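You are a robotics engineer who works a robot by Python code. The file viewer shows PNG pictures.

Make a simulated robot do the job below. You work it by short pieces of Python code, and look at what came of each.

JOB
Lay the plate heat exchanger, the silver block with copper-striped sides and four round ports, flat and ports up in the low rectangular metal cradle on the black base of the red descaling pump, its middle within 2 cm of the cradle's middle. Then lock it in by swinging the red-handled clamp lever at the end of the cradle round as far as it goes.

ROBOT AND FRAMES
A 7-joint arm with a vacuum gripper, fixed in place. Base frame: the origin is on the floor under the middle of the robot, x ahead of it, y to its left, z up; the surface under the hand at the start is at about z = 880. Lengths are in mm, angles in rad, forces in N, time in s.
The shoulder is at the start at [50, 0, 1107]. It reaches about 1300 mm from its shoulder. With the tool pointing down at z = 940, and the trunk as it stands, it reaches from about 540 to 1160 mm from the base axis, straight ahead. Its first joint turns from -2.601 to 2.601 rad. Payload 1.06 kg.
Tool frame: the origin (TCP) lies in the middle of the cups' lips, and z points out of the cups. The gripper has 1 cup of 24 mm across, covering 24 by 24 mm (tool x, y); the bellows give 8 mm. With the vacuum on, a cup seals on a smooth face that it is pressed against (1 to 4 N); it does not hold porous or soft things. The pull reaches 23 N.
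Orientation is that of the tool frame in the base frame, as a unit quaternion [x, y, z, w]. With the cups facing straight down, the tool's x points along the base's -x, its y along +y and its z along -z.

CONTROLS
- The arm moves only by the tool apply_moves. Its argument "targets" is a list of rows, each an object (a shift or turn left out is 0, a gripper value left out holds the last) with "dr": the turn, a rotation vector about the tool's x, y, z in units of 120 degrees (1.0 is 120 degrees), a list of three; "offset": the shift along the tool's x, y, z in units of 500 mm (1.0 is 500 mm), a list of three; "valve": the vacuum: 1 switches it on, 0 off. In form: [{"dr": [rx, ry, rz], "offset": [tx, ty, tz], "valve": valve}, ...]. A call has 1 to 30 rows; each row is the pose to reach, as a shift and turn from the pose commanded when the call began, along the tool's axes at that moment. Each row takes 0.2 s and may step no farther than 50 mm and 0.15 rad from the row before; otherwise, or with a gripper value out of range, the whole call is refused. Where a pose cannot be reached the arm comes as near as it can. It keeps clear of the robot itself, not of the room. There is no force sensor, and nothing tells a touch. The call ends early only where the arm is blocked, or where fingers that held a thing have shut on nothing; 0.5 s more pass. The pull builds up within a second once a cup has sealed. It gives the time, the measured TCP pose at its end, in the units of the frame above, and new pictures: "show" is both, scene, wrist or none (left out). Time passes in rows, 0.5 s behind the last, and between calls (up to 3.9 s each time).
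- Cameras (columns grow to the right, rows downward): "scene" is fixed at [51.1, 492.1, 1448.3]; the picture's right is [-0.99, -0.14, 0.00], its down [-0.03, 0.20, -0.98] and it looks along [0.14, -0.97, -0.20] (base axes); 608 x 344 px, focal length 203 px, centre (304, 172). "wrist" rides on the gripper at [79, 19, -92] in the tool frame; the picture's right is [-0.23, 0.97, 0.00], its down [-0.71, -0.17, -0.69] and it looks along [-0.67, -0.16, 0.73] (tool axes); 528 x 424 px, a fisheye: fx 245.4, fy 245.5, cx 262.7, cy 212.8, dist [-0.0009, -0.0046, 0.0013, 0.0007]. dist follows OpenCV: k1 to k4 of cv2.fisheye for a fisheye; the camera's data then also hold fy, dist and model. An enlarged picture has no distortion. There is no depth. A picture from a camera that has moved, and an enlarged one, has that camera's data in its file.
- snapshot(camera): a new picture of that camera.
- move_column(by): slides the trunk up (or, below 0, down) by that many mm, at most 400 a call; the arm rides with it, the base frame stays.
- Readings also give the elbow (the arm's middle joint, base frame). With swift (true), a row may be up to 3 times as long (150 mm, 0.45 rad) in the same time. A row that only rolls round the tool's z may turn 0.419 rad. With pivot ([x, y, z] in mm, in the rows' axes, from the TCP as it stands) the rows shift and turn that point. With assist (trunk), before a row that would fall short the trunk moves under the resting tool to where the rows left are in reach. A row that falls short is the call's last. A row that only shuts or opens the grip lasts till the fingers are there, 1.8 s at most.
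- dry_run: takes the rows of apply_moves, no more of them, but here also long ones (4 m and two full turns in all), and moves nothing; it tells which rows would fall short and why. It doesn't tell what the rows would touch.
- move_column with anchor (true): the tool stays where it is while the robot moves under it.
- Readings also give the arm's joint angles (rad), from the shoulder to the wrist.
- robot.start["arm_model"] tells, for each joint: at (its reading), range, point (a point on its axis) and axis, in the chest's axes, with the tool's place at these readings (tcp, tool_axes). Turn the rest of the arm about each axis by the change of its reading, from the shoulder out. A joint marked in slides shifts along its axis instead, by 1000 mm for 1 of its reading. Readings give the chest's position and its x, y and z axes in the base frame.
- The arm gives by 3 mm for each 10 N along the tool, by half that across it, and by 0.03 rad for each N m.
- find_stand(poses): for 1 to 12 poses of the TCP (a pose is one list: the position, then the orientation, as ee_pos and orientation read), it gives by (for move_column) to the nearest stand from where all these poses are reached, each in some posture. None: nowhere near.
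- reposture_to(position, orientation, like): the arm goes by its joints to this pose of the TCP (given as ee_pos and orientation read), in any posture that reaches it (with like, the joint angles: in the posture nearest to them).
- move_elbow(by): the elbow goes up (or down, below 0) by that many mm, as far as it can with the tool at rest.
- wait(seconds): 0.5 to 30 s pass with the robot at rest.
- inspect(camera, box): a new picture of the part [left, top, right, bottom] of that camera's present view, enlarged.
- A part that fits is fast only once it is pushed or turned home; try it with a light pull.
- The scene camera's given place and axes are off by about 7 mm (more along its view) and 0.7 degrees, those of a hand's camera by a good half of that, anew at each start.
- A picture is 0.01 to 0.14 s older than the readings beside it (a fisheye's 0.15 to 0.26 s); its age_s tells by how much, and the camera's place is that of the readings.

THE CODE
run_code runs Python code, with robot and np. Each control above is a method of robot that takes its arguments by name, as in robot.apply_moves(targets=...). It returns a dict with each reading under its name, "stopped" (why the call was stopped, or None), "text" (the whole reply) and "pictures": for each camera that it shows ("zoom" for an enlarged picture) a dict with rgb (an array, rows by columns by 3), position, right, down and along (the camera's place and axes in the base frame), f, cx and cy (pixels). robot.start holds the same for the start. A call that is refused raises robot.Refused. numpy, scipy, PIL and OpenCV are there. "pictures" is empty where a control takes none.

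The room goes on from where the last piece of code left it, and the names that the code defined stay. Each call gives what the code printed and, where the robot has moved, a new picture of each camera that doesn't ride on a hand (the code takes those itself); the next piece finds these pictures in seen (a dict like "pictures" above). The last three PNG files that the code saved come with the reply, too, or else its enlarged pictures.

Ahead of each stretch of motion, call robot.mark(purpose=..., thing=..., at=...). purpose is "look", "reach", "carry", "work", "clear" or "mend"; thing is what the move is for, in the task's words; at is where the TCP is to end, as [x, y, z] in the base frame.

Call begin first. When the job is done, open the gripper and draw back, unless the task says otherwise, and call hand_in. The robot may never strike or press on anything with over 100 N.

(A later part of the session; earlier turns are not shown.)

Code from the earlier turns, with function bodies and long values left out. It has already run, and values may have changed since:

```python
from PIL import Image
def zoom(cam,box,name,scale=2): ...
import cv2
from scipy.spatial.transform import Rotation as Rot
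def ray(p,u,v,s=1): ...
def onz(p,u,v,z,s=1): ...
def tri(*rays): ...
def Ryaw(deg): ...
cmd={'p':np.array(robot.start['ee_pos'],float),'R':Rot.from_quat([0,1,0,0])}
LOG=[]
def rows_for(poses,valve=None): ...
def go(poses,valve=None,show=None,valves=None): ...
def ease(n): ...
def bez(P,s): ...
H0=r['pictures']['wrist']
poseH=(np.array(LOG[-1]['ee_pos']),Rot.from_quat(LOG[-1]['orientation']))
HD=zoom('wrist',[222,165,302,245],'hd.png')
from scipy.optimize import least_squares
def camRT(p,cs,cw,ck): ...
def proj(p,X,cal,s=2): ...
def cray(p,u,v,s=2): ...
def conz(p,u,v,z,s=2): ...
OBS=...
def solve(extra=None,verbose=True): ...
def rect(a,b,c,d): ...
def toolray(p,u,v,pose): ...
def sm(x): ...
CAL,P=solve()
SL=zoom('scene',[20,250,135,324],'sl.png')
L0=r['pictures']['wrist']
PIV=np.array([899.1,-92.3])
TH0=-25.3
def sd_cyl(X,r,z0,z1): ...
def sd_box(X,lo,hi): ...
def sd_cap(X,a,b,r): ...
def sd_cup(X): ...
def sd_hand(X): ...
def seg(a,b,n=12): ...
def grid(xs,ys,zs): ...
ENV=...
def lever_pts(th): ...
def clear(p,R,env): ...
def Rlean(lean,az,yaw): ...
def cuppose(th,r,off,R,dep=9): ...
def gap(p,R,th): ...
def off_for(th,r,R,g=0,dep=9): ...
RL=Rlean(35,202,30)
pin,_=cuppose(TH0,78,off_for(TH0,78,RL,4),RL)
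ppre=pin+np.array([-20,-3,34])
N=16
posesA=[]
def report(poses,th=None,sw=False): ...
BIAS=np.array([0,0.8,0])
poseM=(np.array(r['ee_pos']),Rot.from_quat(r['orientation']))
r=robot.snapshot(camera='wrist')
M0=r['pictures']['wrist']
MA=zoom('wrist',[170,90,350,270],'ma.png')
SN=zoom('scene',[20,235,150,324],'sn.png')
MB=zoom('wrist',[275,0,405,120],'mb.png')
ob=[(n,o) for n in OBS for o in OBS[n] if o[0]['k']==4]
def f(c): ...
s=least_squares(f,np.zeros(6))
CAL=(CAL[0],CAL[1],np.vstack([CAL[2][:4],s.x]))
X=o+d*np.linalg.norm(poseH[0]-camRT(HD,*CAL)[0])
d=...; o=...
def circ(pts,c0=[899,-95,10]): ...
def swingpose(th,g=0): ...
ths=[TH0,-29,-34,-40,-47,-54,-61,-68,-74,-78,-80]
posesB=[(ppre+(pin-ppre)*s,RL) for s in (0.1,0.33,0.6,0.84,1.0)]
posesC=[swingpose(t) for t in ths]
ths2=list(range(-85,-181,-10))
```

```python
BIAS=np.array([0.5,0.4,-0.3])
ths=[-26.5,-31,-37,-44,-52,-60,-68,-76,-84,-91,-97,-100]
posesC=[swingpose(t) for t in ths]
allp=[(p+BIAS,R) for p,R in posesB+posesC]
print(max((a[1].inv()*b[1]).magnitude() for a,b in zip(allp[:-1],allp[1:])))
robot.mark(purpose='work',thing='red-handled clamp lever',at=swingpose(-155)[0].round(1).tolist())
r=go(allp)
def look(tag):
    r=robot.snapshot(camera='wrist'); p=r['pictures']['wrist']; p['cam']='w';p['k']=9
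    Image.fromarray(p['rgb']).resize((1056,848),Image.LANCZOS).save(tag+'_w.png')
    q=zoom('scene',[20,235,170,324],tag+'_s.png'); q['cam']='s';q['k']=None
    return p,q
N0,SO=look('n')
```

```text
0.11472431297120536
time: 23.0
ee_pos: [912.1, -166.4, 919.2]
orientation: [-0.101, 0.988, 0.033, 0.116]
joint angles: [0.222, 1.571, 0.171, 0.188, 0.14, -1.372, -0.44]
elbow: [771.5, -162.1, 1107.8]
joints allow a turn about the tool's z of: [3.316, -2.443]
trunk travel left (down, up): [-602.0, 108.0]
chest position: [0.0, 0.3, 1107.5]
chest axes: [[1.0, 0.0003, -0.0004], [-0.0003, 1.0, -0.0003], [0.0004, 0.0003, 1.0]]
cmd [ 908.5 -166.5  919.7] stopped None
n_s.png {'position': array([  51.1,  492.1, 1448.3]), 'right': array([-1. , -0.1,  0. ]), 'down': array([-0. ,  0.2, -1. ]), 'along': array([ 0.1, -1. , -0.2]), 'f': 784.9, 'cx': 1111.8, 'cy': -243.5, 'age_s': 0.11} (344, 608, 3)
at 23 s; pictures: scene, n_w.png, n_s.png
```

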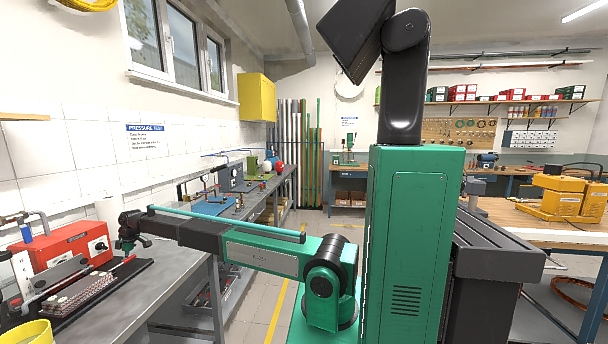

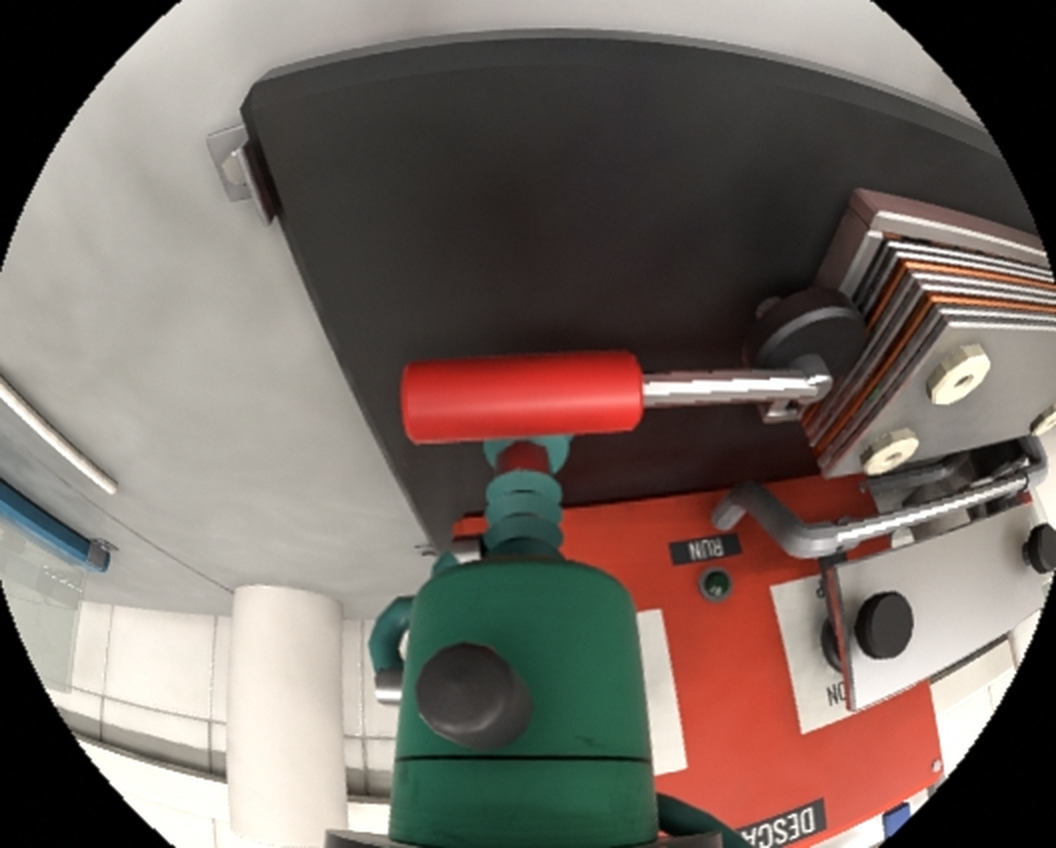

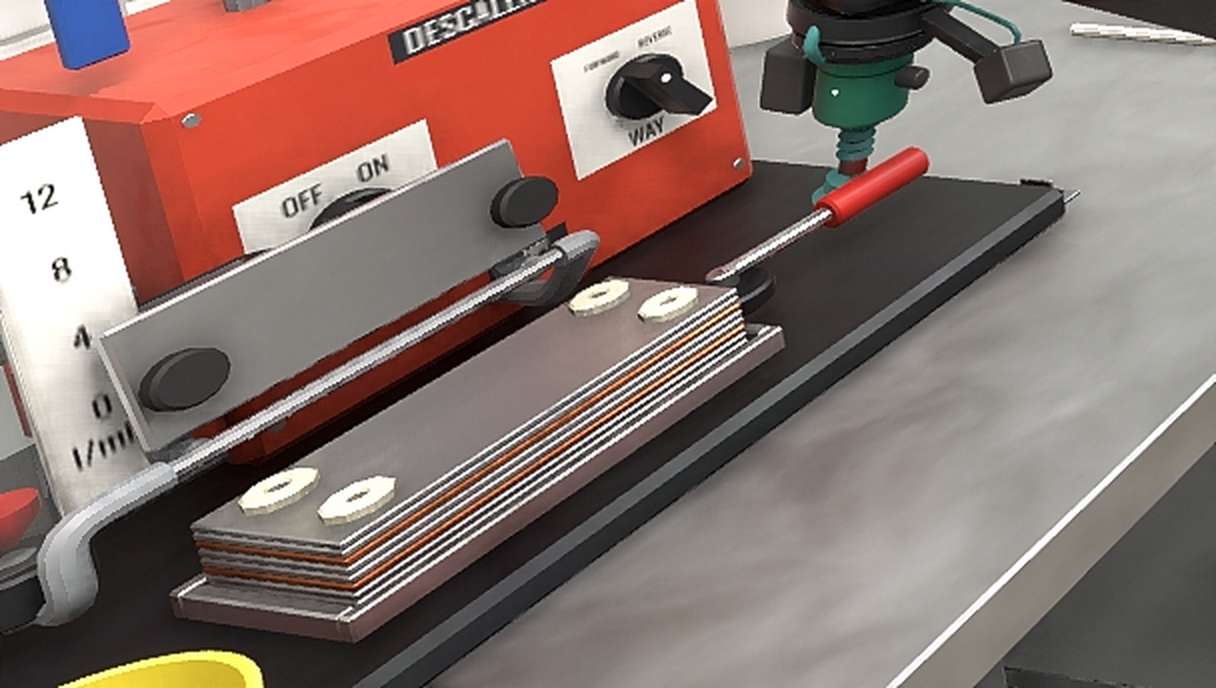

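```python
def ang(X): v=X[:2]-PIV; return round(float(np.degrees(np.arctan2(v[1],v[0]))),1),round(float(np.linalg.norm(v)),1)
X,e=tri(cray(N0,641,390),cray(SO,826,211)); print(X,e,ang(X))
a=conz(N0,818,383,930);b=conz(N0,641,390,928.7);c=conz(N0,408,403,928.7); print(a,b,c,np.degrees(np.arctan2(*(c-a)[1::-1])))
print(ang(conz(SO,826,211,928.7)),ang(conz(SO,918,160,928.7)))
NA=zoom('wrist',[360,85,480,225],'na.png'); NA['cam']='w';NA['k']=9
SP=zoom('scene',[95,240,150,286],'sp.png'); SP['cam']='s';SP['k']=None
NB=zoom('wrist',[190,160,335,290],'nb.png'); NB['cam']='w';NB['k']=9
```

```text
[ 896.3 -142.3  930. ] [0.4, 0.4] (-93.2, 50.1)
[898.1 -92.9 930. ] [ 897.5 -141.8  928.7] [ 894.8 -193.7  928.7] -91.88200375982767
(-89.9, 51.9) (-93.3, 98.8)
na.png {'position': array([ 811.4, -172.7,  990.8]), 'right': array([0. , 1. , 0.1]), 'down': array([ 0.6, -0.1,  0.8]), 'along': array([ 0.8,  0. , -0.6]), 'f': 517.8, 'cx': -217.3, 'cy': 465.0, 'age_s': 0.196} (528, 528, 3)
sp.png {'position': array([  51.1,  492.1, 1448.3]), 'right': array([-1. , -0.1,  0. ]), 'down': array([-0. ,  0.2, -1. ]), 'along': array([ 0.1, -1. , -0.2]), 'f': 1518.6, 'cx': 1661.3, 'cy': -508.5, 'age_s': 0.11} (344, 608, 3)
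nb.png {'position': array([ 811.4, -172.7,  990.8]), 'right': array([0. , 1. , 0.1]), 'down': array([ 0.6, -0.1,  0.8]), 'along': array([ 0.8,  0. , -0.6]), 'f': 837.3, 'cx': 264.7, 'cy': 217.4, 'age_s': 0.196} (528, 528, 3)
at 23 s; pictures: na.png, sp.png, nb.png
```

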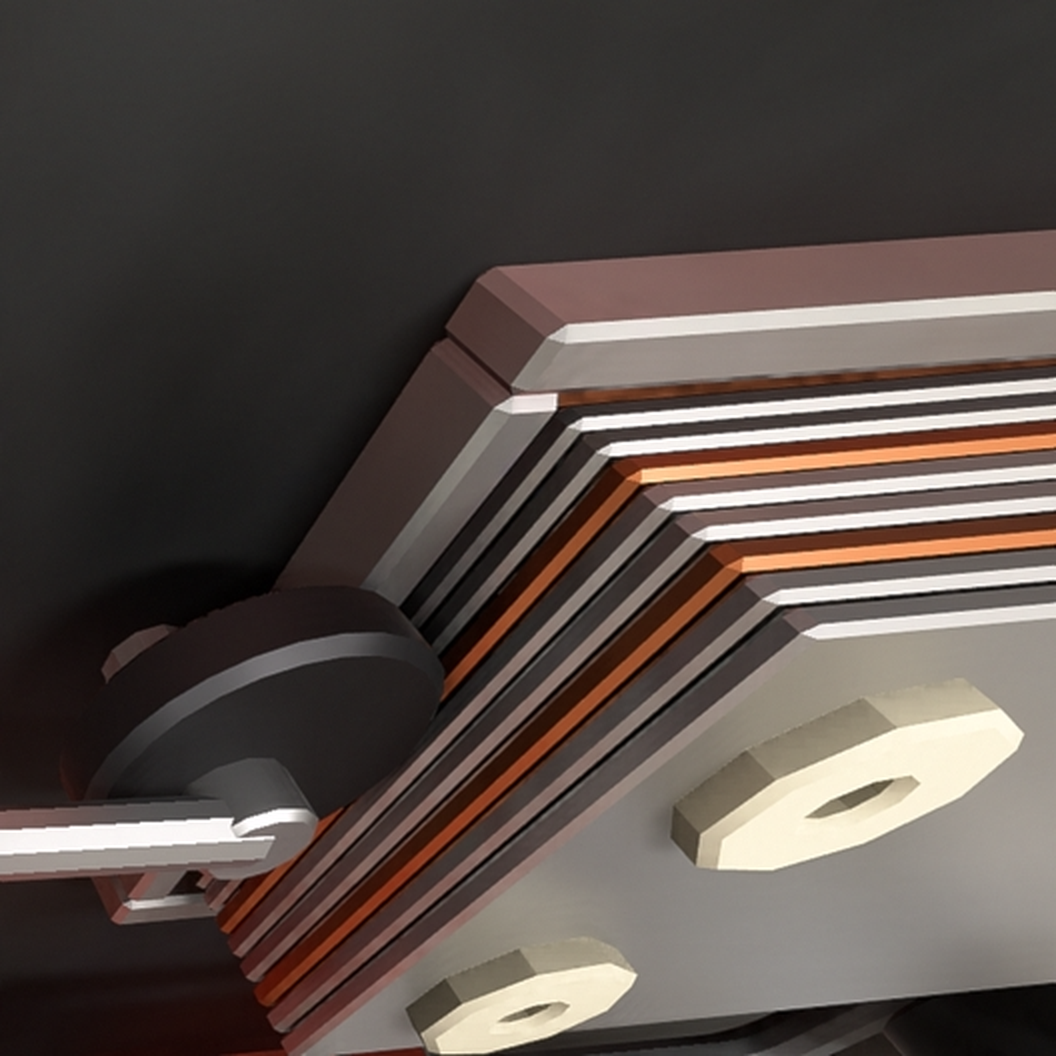

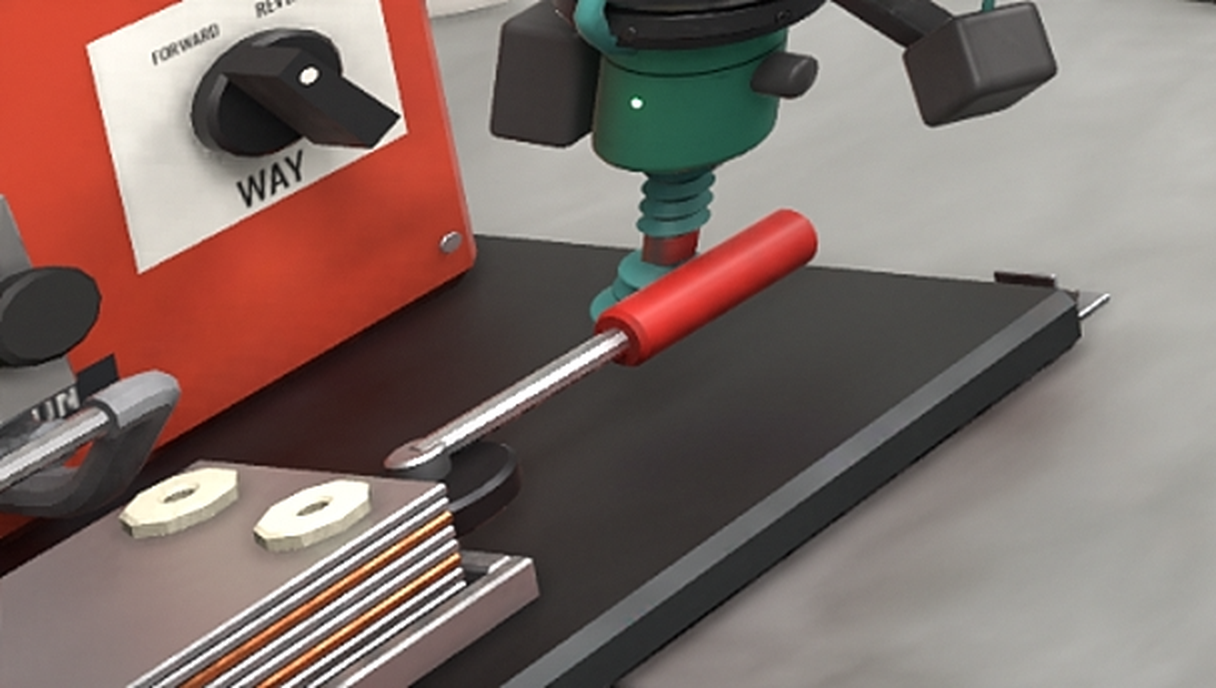

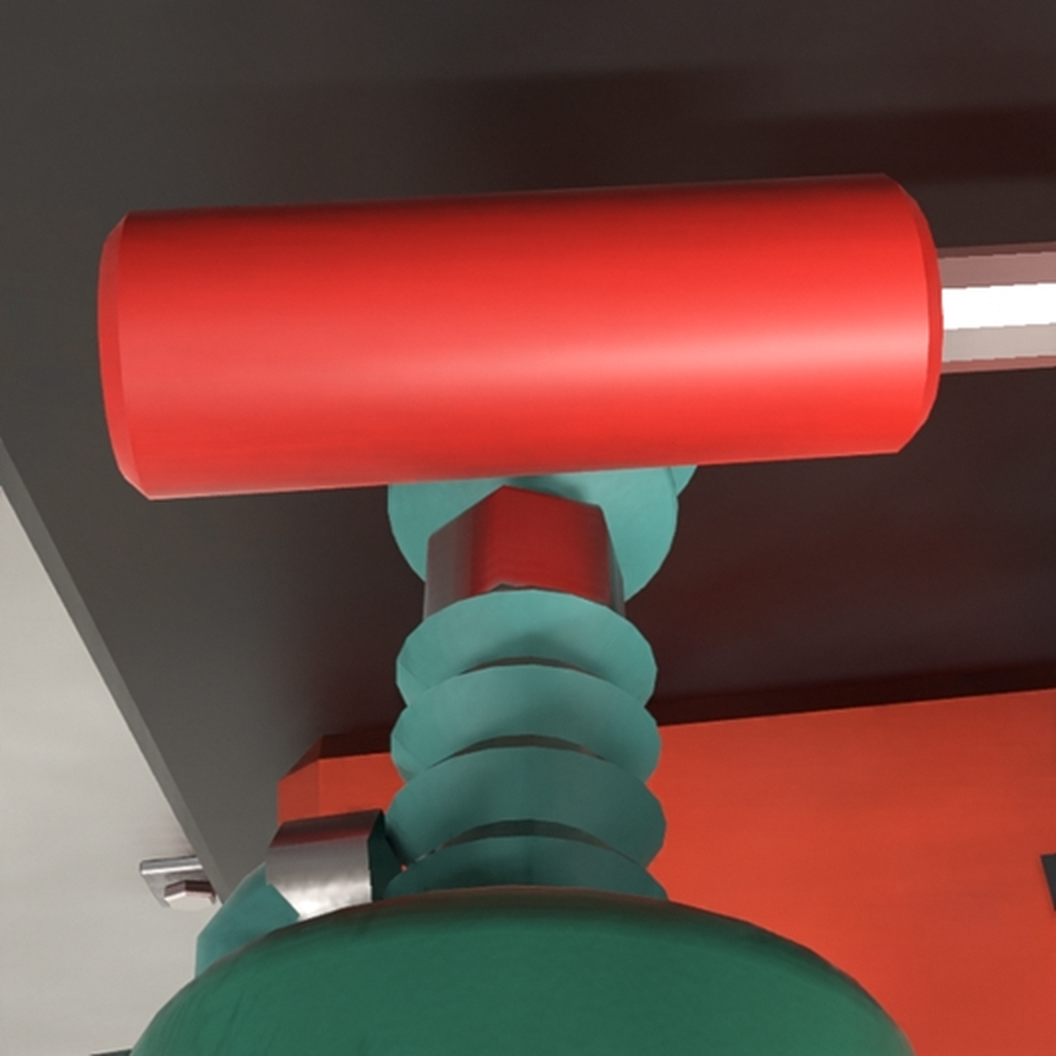

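```python
SQ=zoom('scene',[20,250,135,324],'sq.png'); SQ['cam']='s';SQ['k']=None
def cen(p,u,v,w=24):
    u//=2;v//=2; a=p['rgb'][v-w//2-4:v+w//2+4,u-w-2:u+w+2].astype(float); return a.mean(2)
for uv in [(382,447),(475,457),(769,214),(851,223)]:
    a=cen(SL,*uv);b=cen(SQ,*uv); win=cv2.createHanningWindow(a.shape[::-1],cv2.CV_64F)
    (dx,dy),q=cv2.phaseCorrelate(a-a.mean(),b-b.mean(),win); print(round(dx,2),round(dy,2),conz(SL,*uv,943),conz(SQ,uv[0]+2*dx,uv[1]+2*dy,943)-conz(SL,*uv,943))
print('hub top',circ(np.array([conz(NA,u,v,930) for u,v in [(233,828),(250,815),(290,808),(312,815),(317,832),(300,858),(265,874)]])))
for z in (922,923): print('cam',circ(np.array([conz(NA,u,v,z) for u,v in [(103,795),(130,755),(190,710),(260,677),(330,659),(385,657),(420,670),(437,700)]])))
np.set_printoptions(precision=4); print((Rot.from_quat(LOG[-1]['orientation'])*cmd['R'].inv()).as_rotvec()); np.set_printoptions(precision=1)
SR=zoom('scene',[38,298,82,324],'sr.png'); SR['cam']='s';SR['k']=None
```

```text
sq.png {'position': array([  51.1,  492.1, 1448.3]), 'right': array([-1. , -0.1,  0. ]), 'down': array([-0. ,  0.2, -1. ]), 'along': array([ 0.1, -1. , -0.2]), 'f': 944.0, 'cx': 1356.9, 'cy': -362.6, 'age_s': 0.11} (344, 608, 3)
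-3.57 2.01 [915.9  59.3 943. ] [0.1 1.7 0. ]
-2.53 1.01 [879.2  58.6 943. ] [0.6 0.9 0. ]
-4.07 1.29 [917.5 -57.4 943. ] [1.5 1.7 0. ]
-3.68 0.98 [879.3 -57.3 943. ] [1.7 1.4 0. ]
hub top [902.1 -92.7   6.7]
cam [899.2 -90.2  17.1]
cam [898.  -91.3  16.9]
[-0.0001 -0.0014 -0.0024]
sr.png {'position': array([  51.1,  492.1, 1448.3]), 'right': array([-1. , -0.1,  0. ]), 'down': array([-0. ,  0.2, -1. ]), 'along': array([ 0.1, -1. , -0.2]), 'f': 2686.7, 'cx': 3532.3, 'cy': -1667.1, 'age_s': 0.11} (344, 608, 3)
at 23 s; pictures: sq.png, sr.png
```

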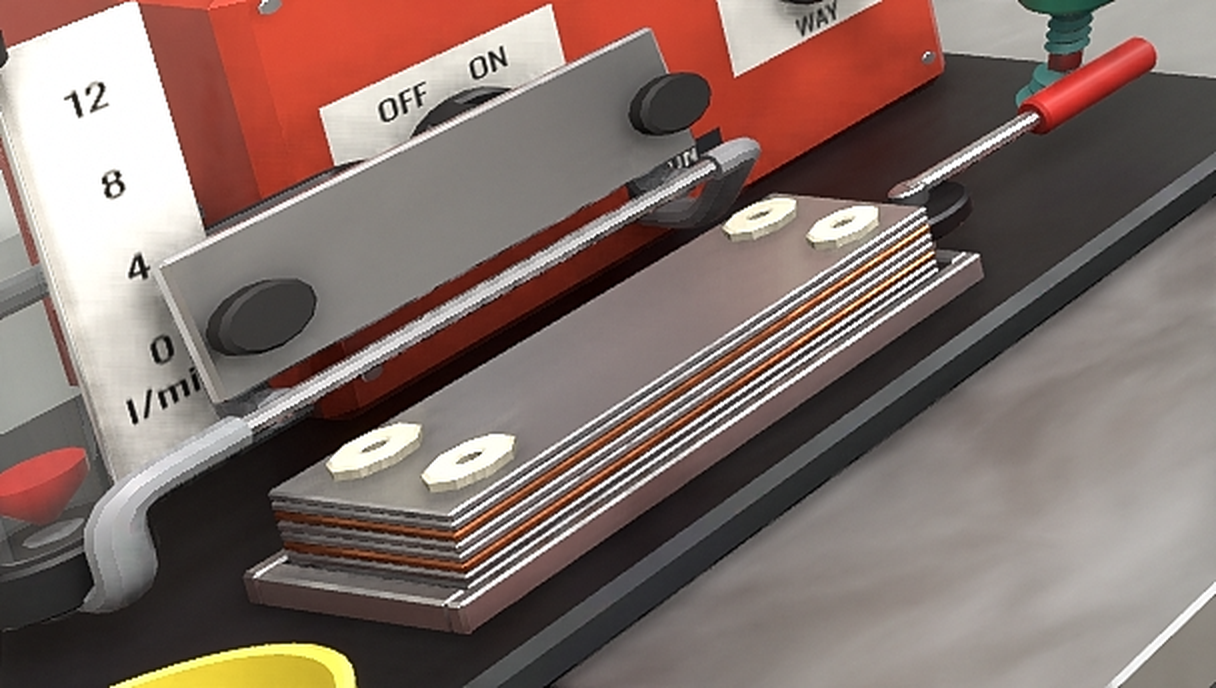

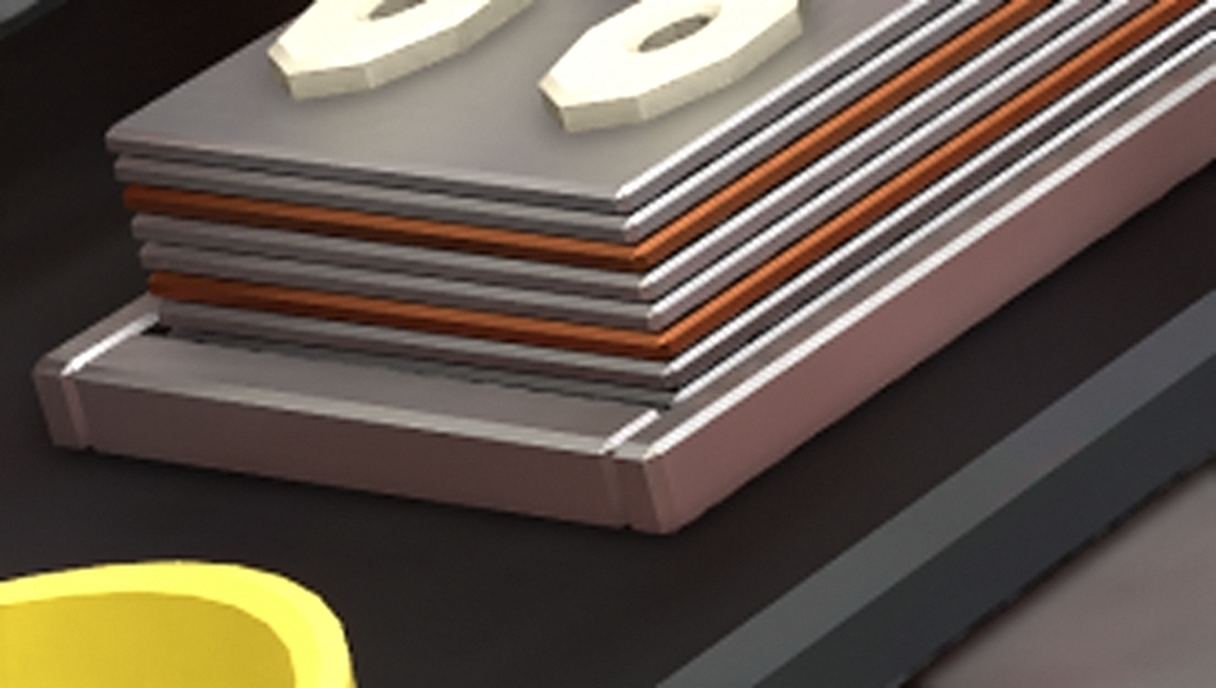

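```python
robot.mark(purpose='work',thing='red-handled clamp lever',at=swingpose(-104)[0].round(1).tolist())
r=go([(p+BIAS,R) for p,R in [swingpose(t) for t in (-101.3,-102.8,-104)]])
print('lag',np.array(r['ee_pos'])-cmd['p'])
def lever_angle(p):
    a=p['rgb'].astype(int); m=(a[...,0]>130)&(a[...,1]<60)&(a[...,2]<60)&(a[...,1]-a[...,2]<10)
    n,l,st,c=cv2.connectedComponentsWithStats(cv2.morphologyEx(m.astype(np.uint8),cv2.MORPH_OPEN,np.ones((3,3),np.uint8)))
    i=1+np.argmax(st[1:,4]); X=conz(p,*c[i],928.7,1); return c[i],ang(X)
SP2=zoom('scene',[95,240,150,286],'sp2.png'); SP2['cam']='s';SP2['k']=None
print(lever_angle(SP),lever_angle(SP2))
r=robot.snapshot(camera='wrist'); O0=r['pictures']['wrist']; O0['cam']='w';O0['k']=9
Image.fromarray(O0['rgb']).resize((1056,848),Image.LANCZOS).save('o0.png')
```

```text
time: 24.0
ee_pos: [907.3, -167.5, 919.1]
orientation: [-0.081, 0.992, 0.029, 0.091]
joint angles: [0.216, 1.573, 0.173, 0.19, 0.112, -1.415, -0.389]
elbow: [774.5, -158.7, 1110.2]
joints allow a turn about the tool's z of: [3.316, -2.618]
trunk travel left (down, up): [-602.0, 108.0]
chest position: [0.4, 0.3, 1107.5]
chest axes: [[1.0, 0.0001, -0.0008], [-0.0001, 1.0, -0.0003], [0.0008, 0.0003, 1.0]]
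cmd [ 902.5 -167.5  919.6] stopped None
lag [ 4.8 -0.  -0.5]
sp2.png {'position': array([  51.1,  492.1, 1448.3]), 'right': array([-1. , -0.1,  0. ]), 'down': array([-0. ,  0.2, -1. ]), 'along': array([ 0.1, -1. , -0.2]), 'f': 1518.6, 'cx': 1661.3, 'cy': -508.5, 'age_s': 0.106} (344, 608, 3)
(array([363.3, 145.8]), (-99.6, 73.0)) (array([365.9, 146.7]), (-101.3, 73.0))
at 24 s; pictures: scene, sp2.png, o0.png
```

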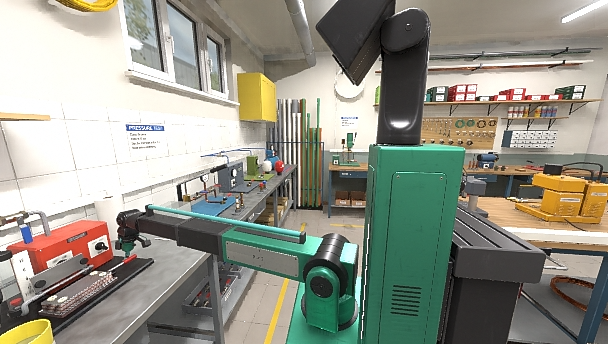

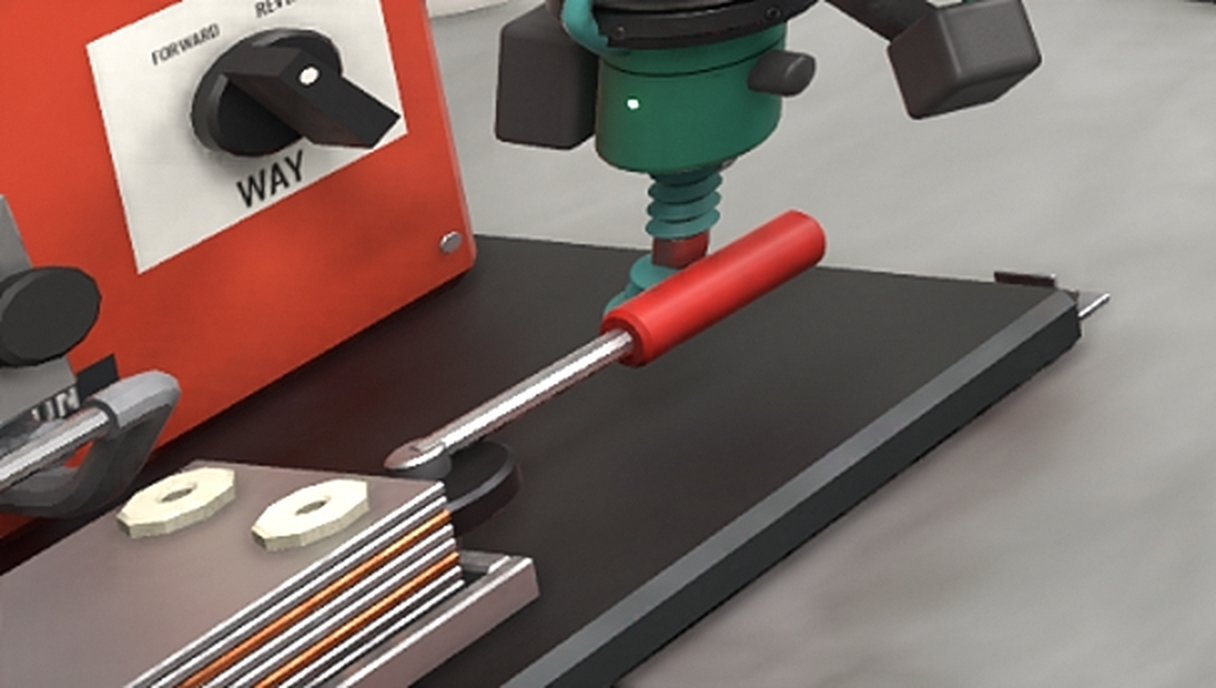

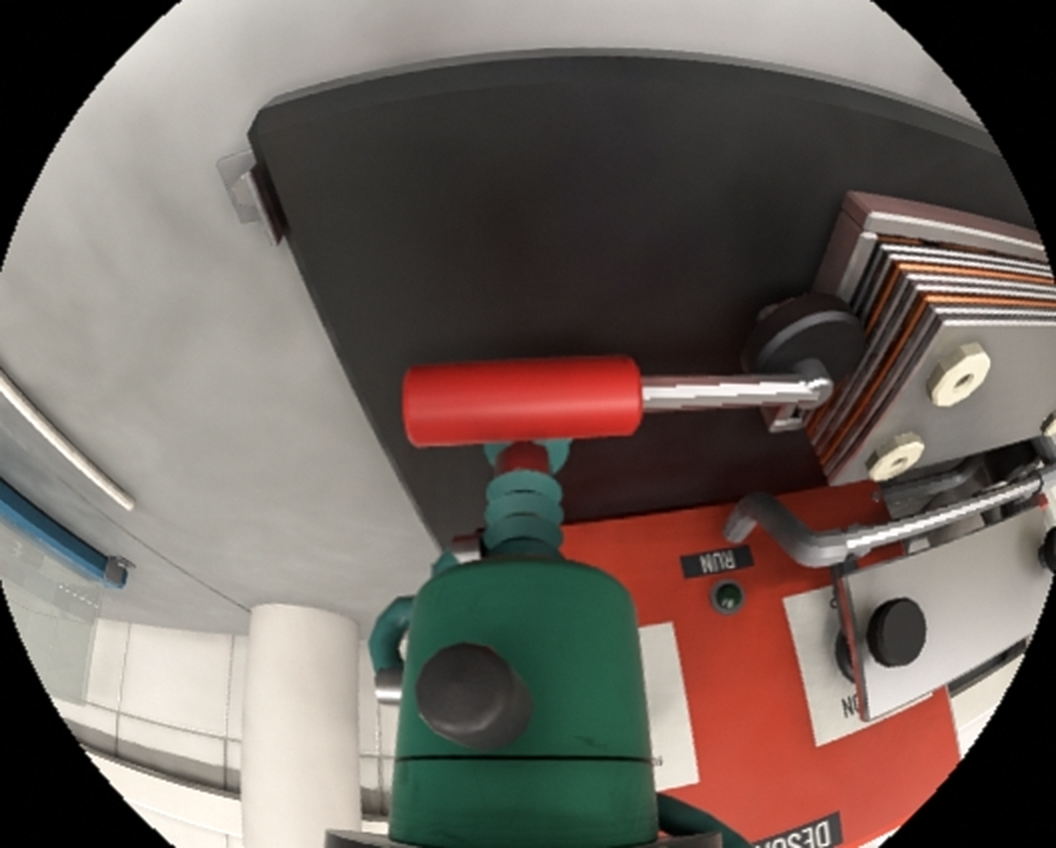

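```python
def shift(p,q,u,v,w=22,h=14):
    u//=2;v//=2
    a=p['rgb'].astype(np.float32).mean(2); b=q['rgb'].astype(np.float32).mean(2)
    T=a[v-h:v+h,u-w:u+w]; W=np.array([[1,0,u-w],[0,1,v-h]],np.float32)
    cc,W=cv2.findTransformECC(T,b,W,cv2.MOTION_TRANSLATION,(3,100,1e-5),None,3)
    return np.array([W[0,2]-(u-w),W[1,2]-(v-h)])*2
SQ2=zoom('scene',[20,250,135,324],'sq2.png'); SQ2['cam']='s';SQ2['k']=None
np.set_printoptions(precision=2)
for uv in [(375,451),(469,460),(760,217),(843,225)]:
    X=conz(SQ,*uv,943); J=np.array([proj(SQ,X+e,CAL)-proj(SQ,X,CAL) for e in np.eye(3)])
    print(X,'placed->1',-shift(SQ,SL,*uv),'1->2',shift(SQ,SQ2,*uv),J.ravel())
np.set_printoptions(precision=1)
OA=zoom('wrist',[360,85,480,225],'oa.png'); OA['cam']='w';OA['k']=9
OB=zoom('wrist',[190,160,335,290],'ob.png'); OB['cam']='w';OB['k']=9
SS=zoom('scene',[114,248,144,268],'ss.png'); SS['cam']='s';SS['k']=None
```

```text
sq2.png {'position': array([  51.1,  492.1, 1448.3]), 'right': array([-1. , -0.1,  0. ]), 'down': array([-0. ,  0.2, -1. ]), 'along': array([ 0.1, -1. , -0.2]), 'f': 944.0, 'cx': 1356.9, 'cy': -362.6, 'age_s': 0.106} (344, 608, 3)
[916.03  61.05 943.  ] placed->1 [-7.37  3.7 ] 1->2 [-0.36 -0.15] [-2.44 -0.32 -3.96  2.36 -0.71 -2.54]
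[879.61  59.88 943.  ] placed->1 [-5.36  2.79] 1->2 [ 0.06 -0.51] [-2.47 -0.32 -3.84  2.39 -0.69 -2.55]
[919.09 -55.43 943.  ] placed->1 [-9.95  3.7 ] 1->2 [-1.76 -0.15] [-2.14 -0.23 -2.87  1.7  -0.51 -2.22]
[881.18 -55.91 943.  ] placed->1 [-7.81  2.6 ] 1->2 [-1.36 -0.5 ] [-2.17 -0.23 -2.78  1.72 -0.49 -2.23]
oa.png {'position': array([ 811.8, -169.1,  994.9]), 'right': array([0.1, 1. , 0.1]), 'down': array([ 0.6, -0.1,  0.8]), 'along': array([ 0.8, -0. , -0.6]), 'f': 517.8, 'cx': -217.3, 'cy': 465.0, 'age_s': 0.192} (528, 528, 3)
ob.png {'position': array([ 811.8, -169.1,  994.9]), 'right': array([0.1, 1. , 0.1]), 'down': array([ 0.6, -0.1,  0.8]), 'along': array([ 0.8, -0. , -0.6]), 'f': 837.3, 'cx': 264.7, 'cy': 217.4, 'age_s': 0.192} (528, 528, 3)
ss.png {'position': array([  51.1,  492.1, 1448.3]), 'right': array([-1. , -0.1,  0. ]), 'down': array([-0. ,  0.2, -1. ]), 'along': array([ 0.1, -1. , -0.2]), 'f': 3249.0, 'cx': 3104.0, 'cy': -1204.0, 'age_s': 0.106} (344, 608, 3)
at 24 s; pictures: oa.png, ob.png, ss.png
```

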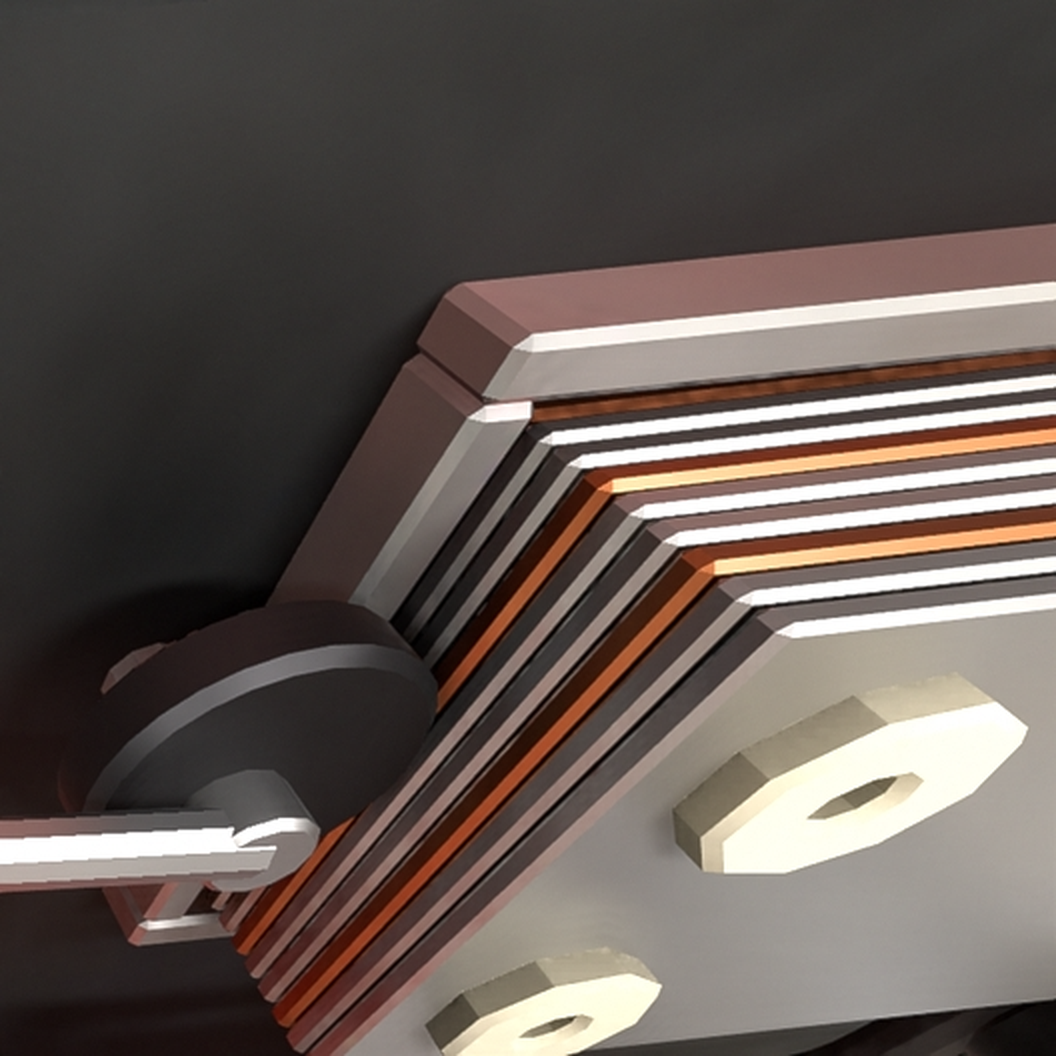

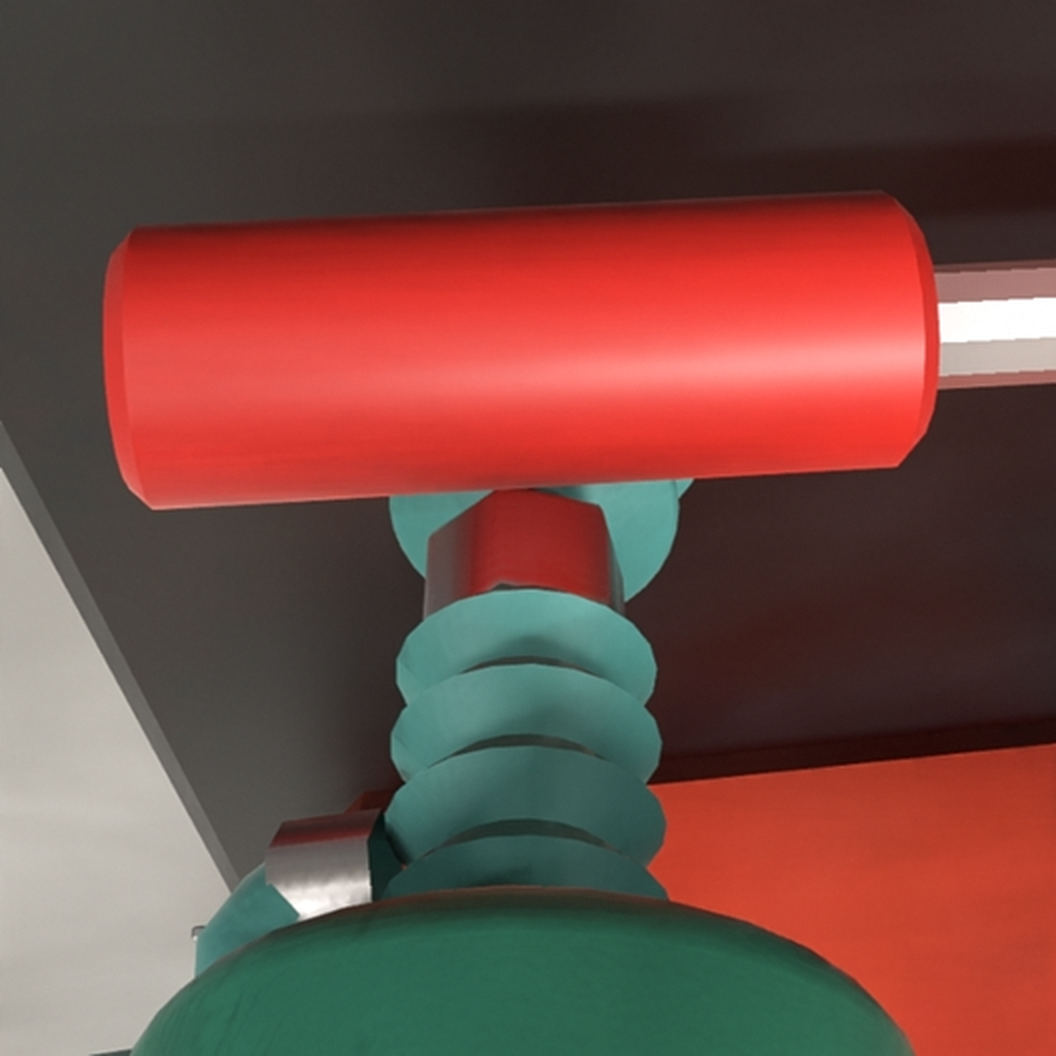

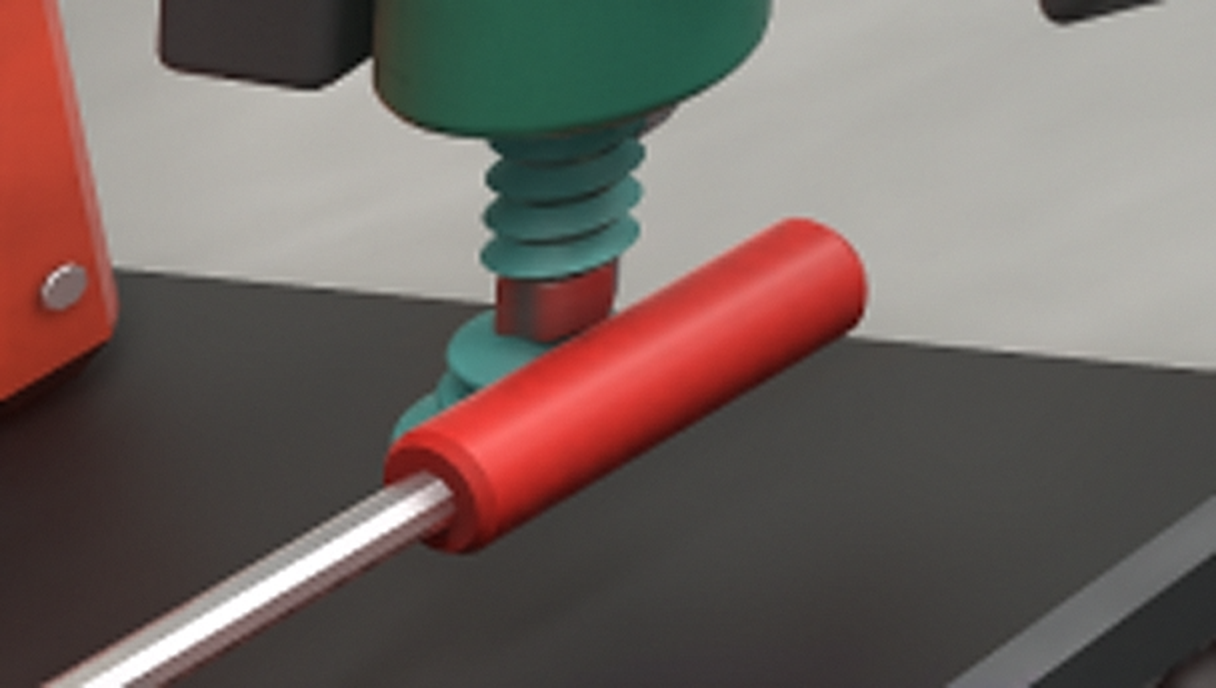

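```python
def arc(dth,n=3,dz=0):
    p0=cmd['p'].copy(); out=[]
    for s in ease(n) if n>3 else np.arange(1,n+1)/n:
        v=Rot.from_euler('z',dth*s,degrees=True).apply([*(p0[:2]-PIV),0]); out.append((np.array([*(PIV+v[:2]),p0[2]+dz*s]),cmd['R']))
    return out
ps=arc(-3.5)
robot.mark(purpose='work',thing='red-handled clamp lever',at=ps[-1][0].round(1).tolist())
r=go(ps); print('lag',np.array(r['ee_pos'])-cmd['p'])
SQ3=zoom('scene',[20,250,135,324],'sq3.png'); SQ3['cam']='s';SQ3['k']=None
for uv in [(375,451),(469,460),(760,217),(843,225)]: print(shift(SQ2,SQ3,*uv))
SP3=zoom('scene',[95,240,150,286],'sp3.png'); SP3['cam']='s';SP3['k']=None
print(lever_angle(SP2),lever_angle(SP3),shift(SP,SP2,790,235,16,16),shift(SP2,SP3,796,236,16,16))
OB2=zoom('wrist',[190,160,335,290],'ob2.png')
SS2=zoom('scene',[114,248,144,268],'ss2.png')
```

```text
time: 24.9
ee_pos: [904.2, -167.2, 919.0]
orientation: [-0.08, 0.992, 0.029, 0.091]
joint angles: [0.218, 1.573, 0.171, 0.188, 0.112, -1.414, -0.389]
elbow: [771.8, -160.4, 1107.8]
joints allow a turn about the tool's z of: [3.316, -2.618]
trunk travel left (down, up): [-602.0, 108.0]
chest position: [1.4, 0.8, 1107.1]
chest axes: [[1.0, 0.0003, -0.0011], [-0.0003, 1.0, -0.0003], [0.0011, 0.0003, 1.0]]
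cmd [ 897.9 -167.5  919.6] stopped None
lag [ 6.3  0.3 -0.6]
sq3.png {'position': array([  51.1,  492.1, 1448.3]), 'right': array([-1. , -0.1,  0. ]), 'down': array([-0. ,  0.2, -1. ]), 'along': array([ 0.1, -1. , -0.2]), 'f': 944.0, 'cx': 1356.9, 'cy': -362.6, 'age_s': 0.12} (344, 608, 3)
[-0.6  0. ]
[-0.7 -0.1]
[-0.9 -0.2]
[-1.  -0.2]
sp3.png {'position': array([  51.1,  492.1, 1448.3]), 'right': array([-1. , -0.1,  0. ]), 'down': array([-0. ,  0.2, -1. ]), 'along': array([ 0.1, -1. , -0.2]), 'f': 1518.6, 'cx': 1661.3, 'cy': -508.5, 'age_s': 0.12} (344, 608, 3)
(array([365.9, 146.7]), (-101.3, 73.0)) (array([369.2, 147.8]), (-103.6, 73.0)) [8.5 1.2] [10.3  1.7]
ob2.png {'position': array([ 807.3, -167.6,  995.3]), 'right': array([0.1, 1. , 0.1]), 'down': array([ 0.6, -0.1,  0.8]), 'along': array([ 0.8, -0. , -0.6]), 'f': 837.3, 'cx': 264.7, 'cy': 217.4, 'age_s': 0.172} (528, 528, 3)
ss2.png {'position': array([  51.1,  492.1, 1448.3]), 'right': array([-1. , -0.1,  0. ]), 'down': array([-0. ,  0.2, -1. ]), 'along': array([ 0.1, -1. , -0.2]), 'f': 3249.0, 'cx': 3104.0, 'cy': -1204.0, 'age_s': 0.12} (344, 608, 3)
at 25 s; pictures: scene, sp3.png, ob2.png, ss2.png
```

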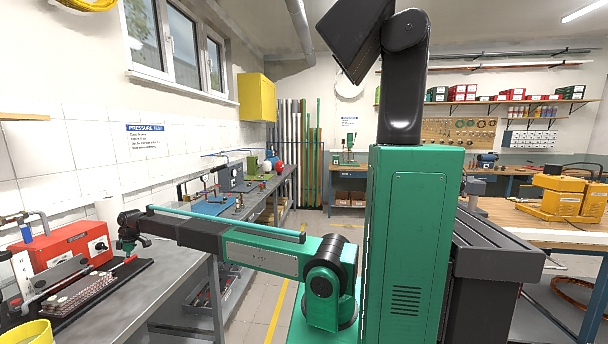

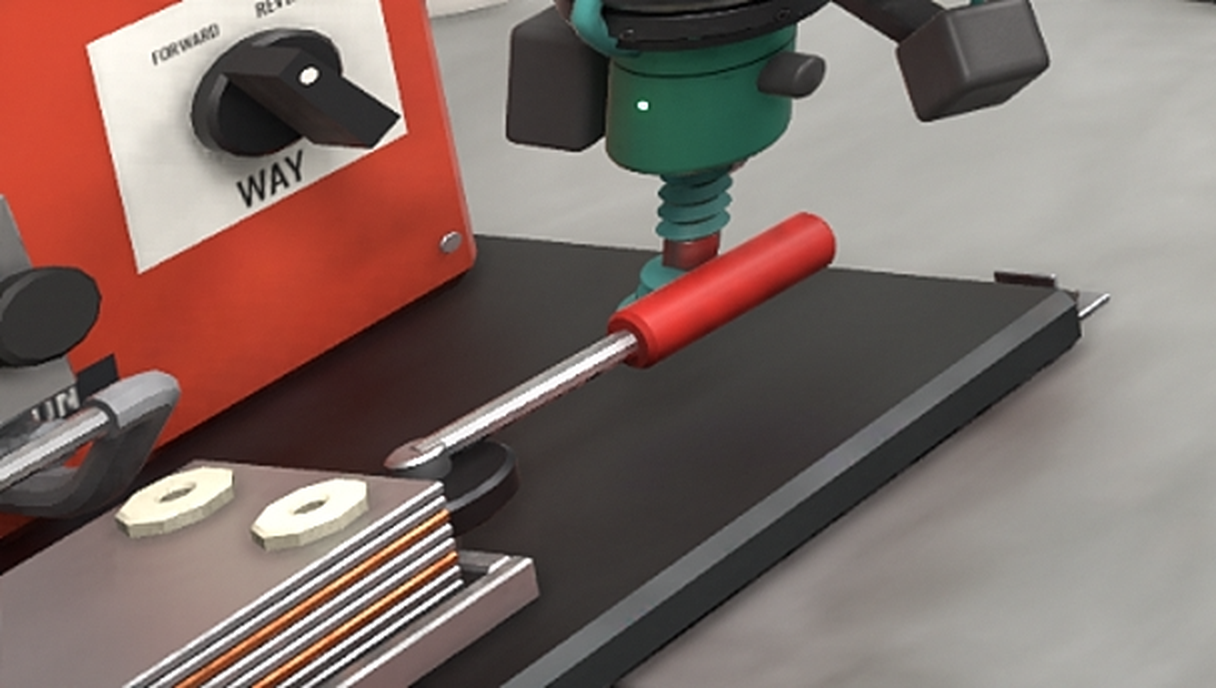

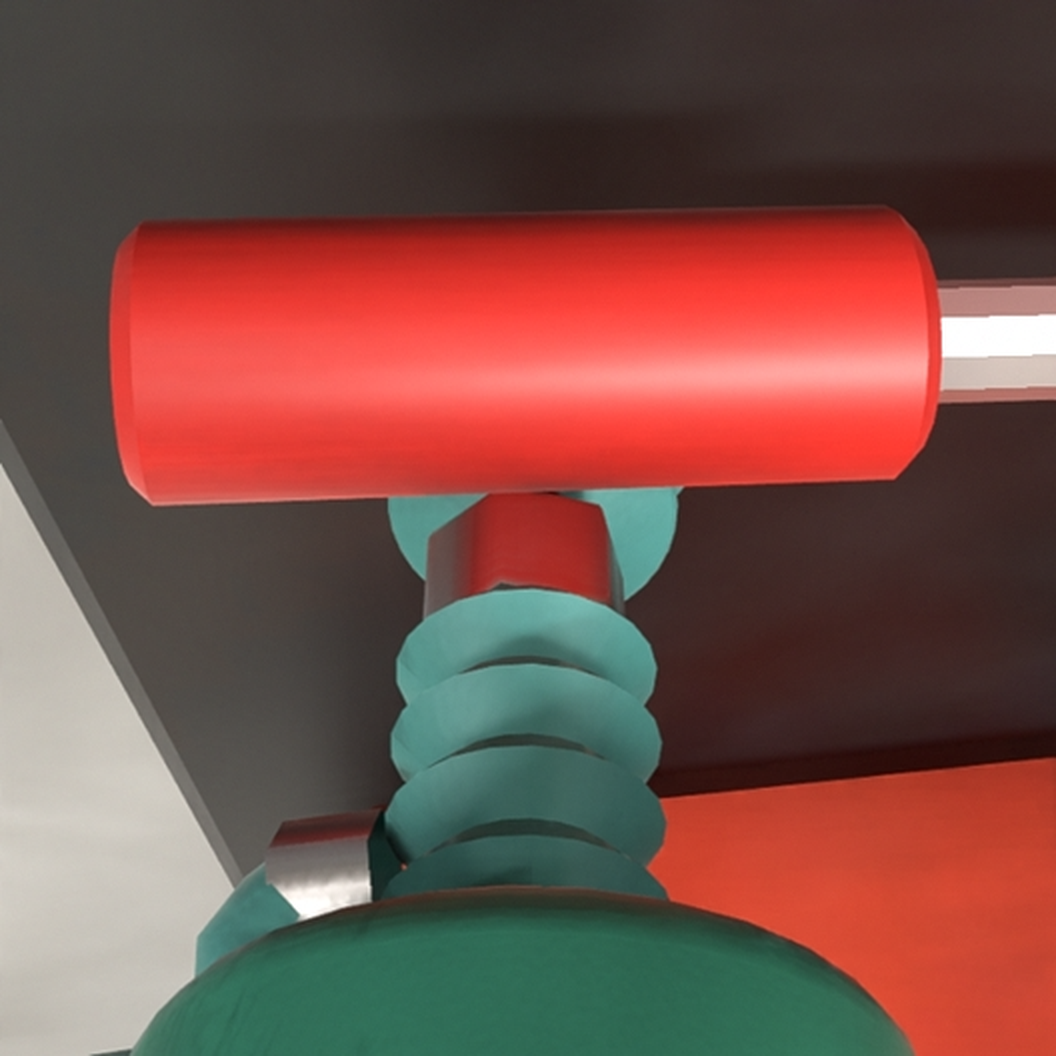

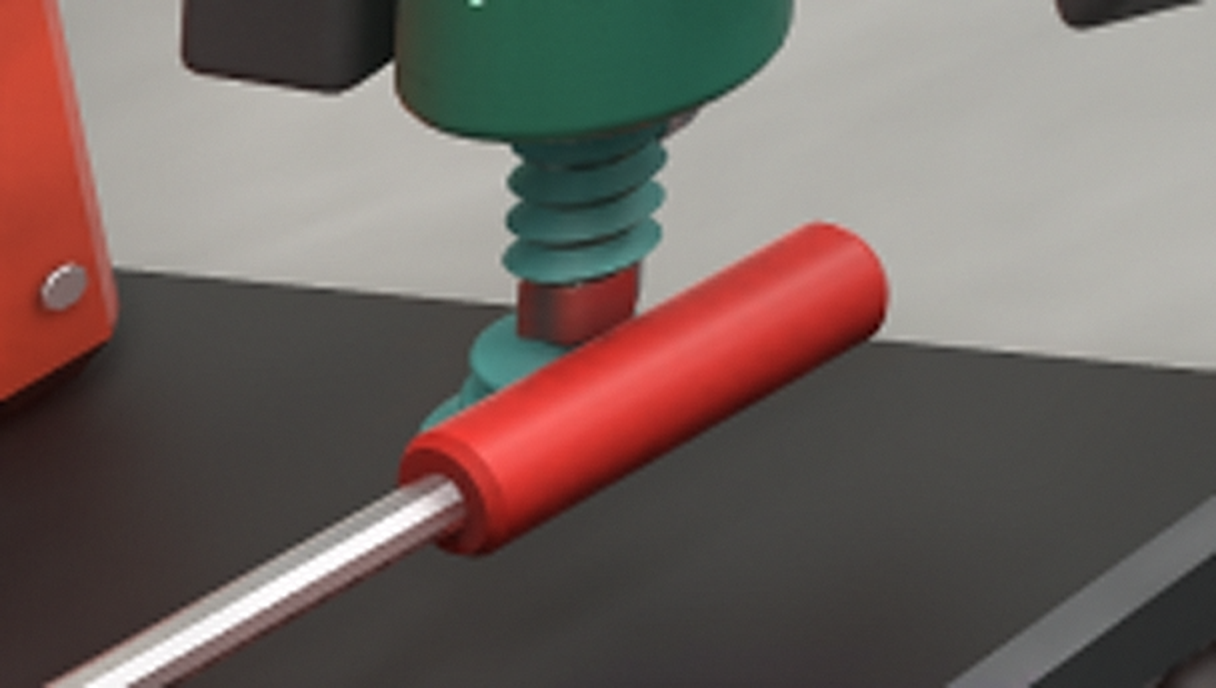

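```python
ps=arc(-4.0,5)
robot.mark(purpose='work',thing='red-handled clamp lever',at=ps[-1][0].round(1).tolist())
r=go(ps); print('lag',np.array(r['ee_pos'])-cmd['p'])
SQ4=zoom('scene',[20,250,135,324],'sq4.png'); SQ4['cam']='s';SQ4['k']=None
for uv in [(375,451),(469,460),(760,217),(843,225)]: print(shift(SQ3,SQ4,*uv))
SP4=zoom('scene',[95,240,150,286],'sp4.png'); SP4['cam']='s';SP4['k']=None
print(lever_angle(SP3),lever_angle(SP4),shift(SP3,SP4,806,238,16,16))
OA2=zoom('wrist',[360,85,480,225],'oa2.png'); OA2['cam']='w';OA2['k']=9
SR2=zoom('scene',[38,298,82,324],'sr2.png')
```

```text
time: 26.0
ee_pos: [898.0, -166.3, 918.6]
orientation: [-0.08, 0.992, 0.029, 0.091]
joint angles: [0.218, 1.573, 0.168, 0.185, 0.112, -1.415, -0.389]
elbow: [769.5, -159.1, 1109.3]
joints allow a turn about the tool's z of: [3.316, -2.618]
trunk travel left (down, up): [-602.0, 108.0]
chest position: [1.2, 0.9, 1107.1]
chest axes: [[1.0, 0.0001, -0.0009], [-0.0001, 1.0, -0.0004], [0.0009, 0.0004, 1.0]]
cmd [ 892.6 -167.3  919.6] stopped None
lag [ 5.4  1.  -1. ]
sq4.png {'position': array([  51.1,  492.1, 1448.3]), 'right': array([-1. , -0.1,  0. ]), 'down': array([-0. ,  0.2, -1. ]), 'along': array([ 0.1, -1. , -0.2]), 'f': 944.0, 'cx': 1356.9, 'cy': -362.6, 'age_s': 0.083} (344, 608, 3)
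[-1.   0.2]
[-1.2  0.1]
[-0.4 -0.1]
[-0.8 -0. ]
sp4.png {'position': array([  51.1,  492.1, 1448.3]), 'right': array([-1. , -0.1,  0. ]), 'down': array([-0. ,  0.2, -1. ]), 'along': array([ 0.1, -1. , -0.2]), 'f': 1518.6, 'cx': 1661.3, 'cy': -508.5, 'age_s': 0.083} (344, 608, 3)
(array([369.2, 147.8]), (-103.6, 73.0)) (array([374.5, 150.3]), (-107.8, 72.8)) [16.8  4.4]
oa2.png {'position': array([ 802. , -167.9,  994.7]), 'right': array([0.1, 1. , 0.1]), 'down': array([ 0.6, -0.1,  0.8]), 'along': array([ 0.8, -0. , -0.6]), 'f': 517.8, 'cx': -217.3, 'cy': 465.0, 'age_s': 0.169} (528, 528, 3)
sr2.png {'position': array([  51.1,  492.1, 1448.3]), 'right': array([-1. , -0.1,  0. ]), 'down': array([-0. ,  0.2, -1. ]), 'along': array([ 0.1, -1. , -0.2]), 'f': 2686.7, 'cx': 3532.3, 'cy': -1667.1, 'age_s': 0.083} (344, 608, 3)
at 26 s; pictures: scene, sp4.png, oa2.png, sr2.png
```

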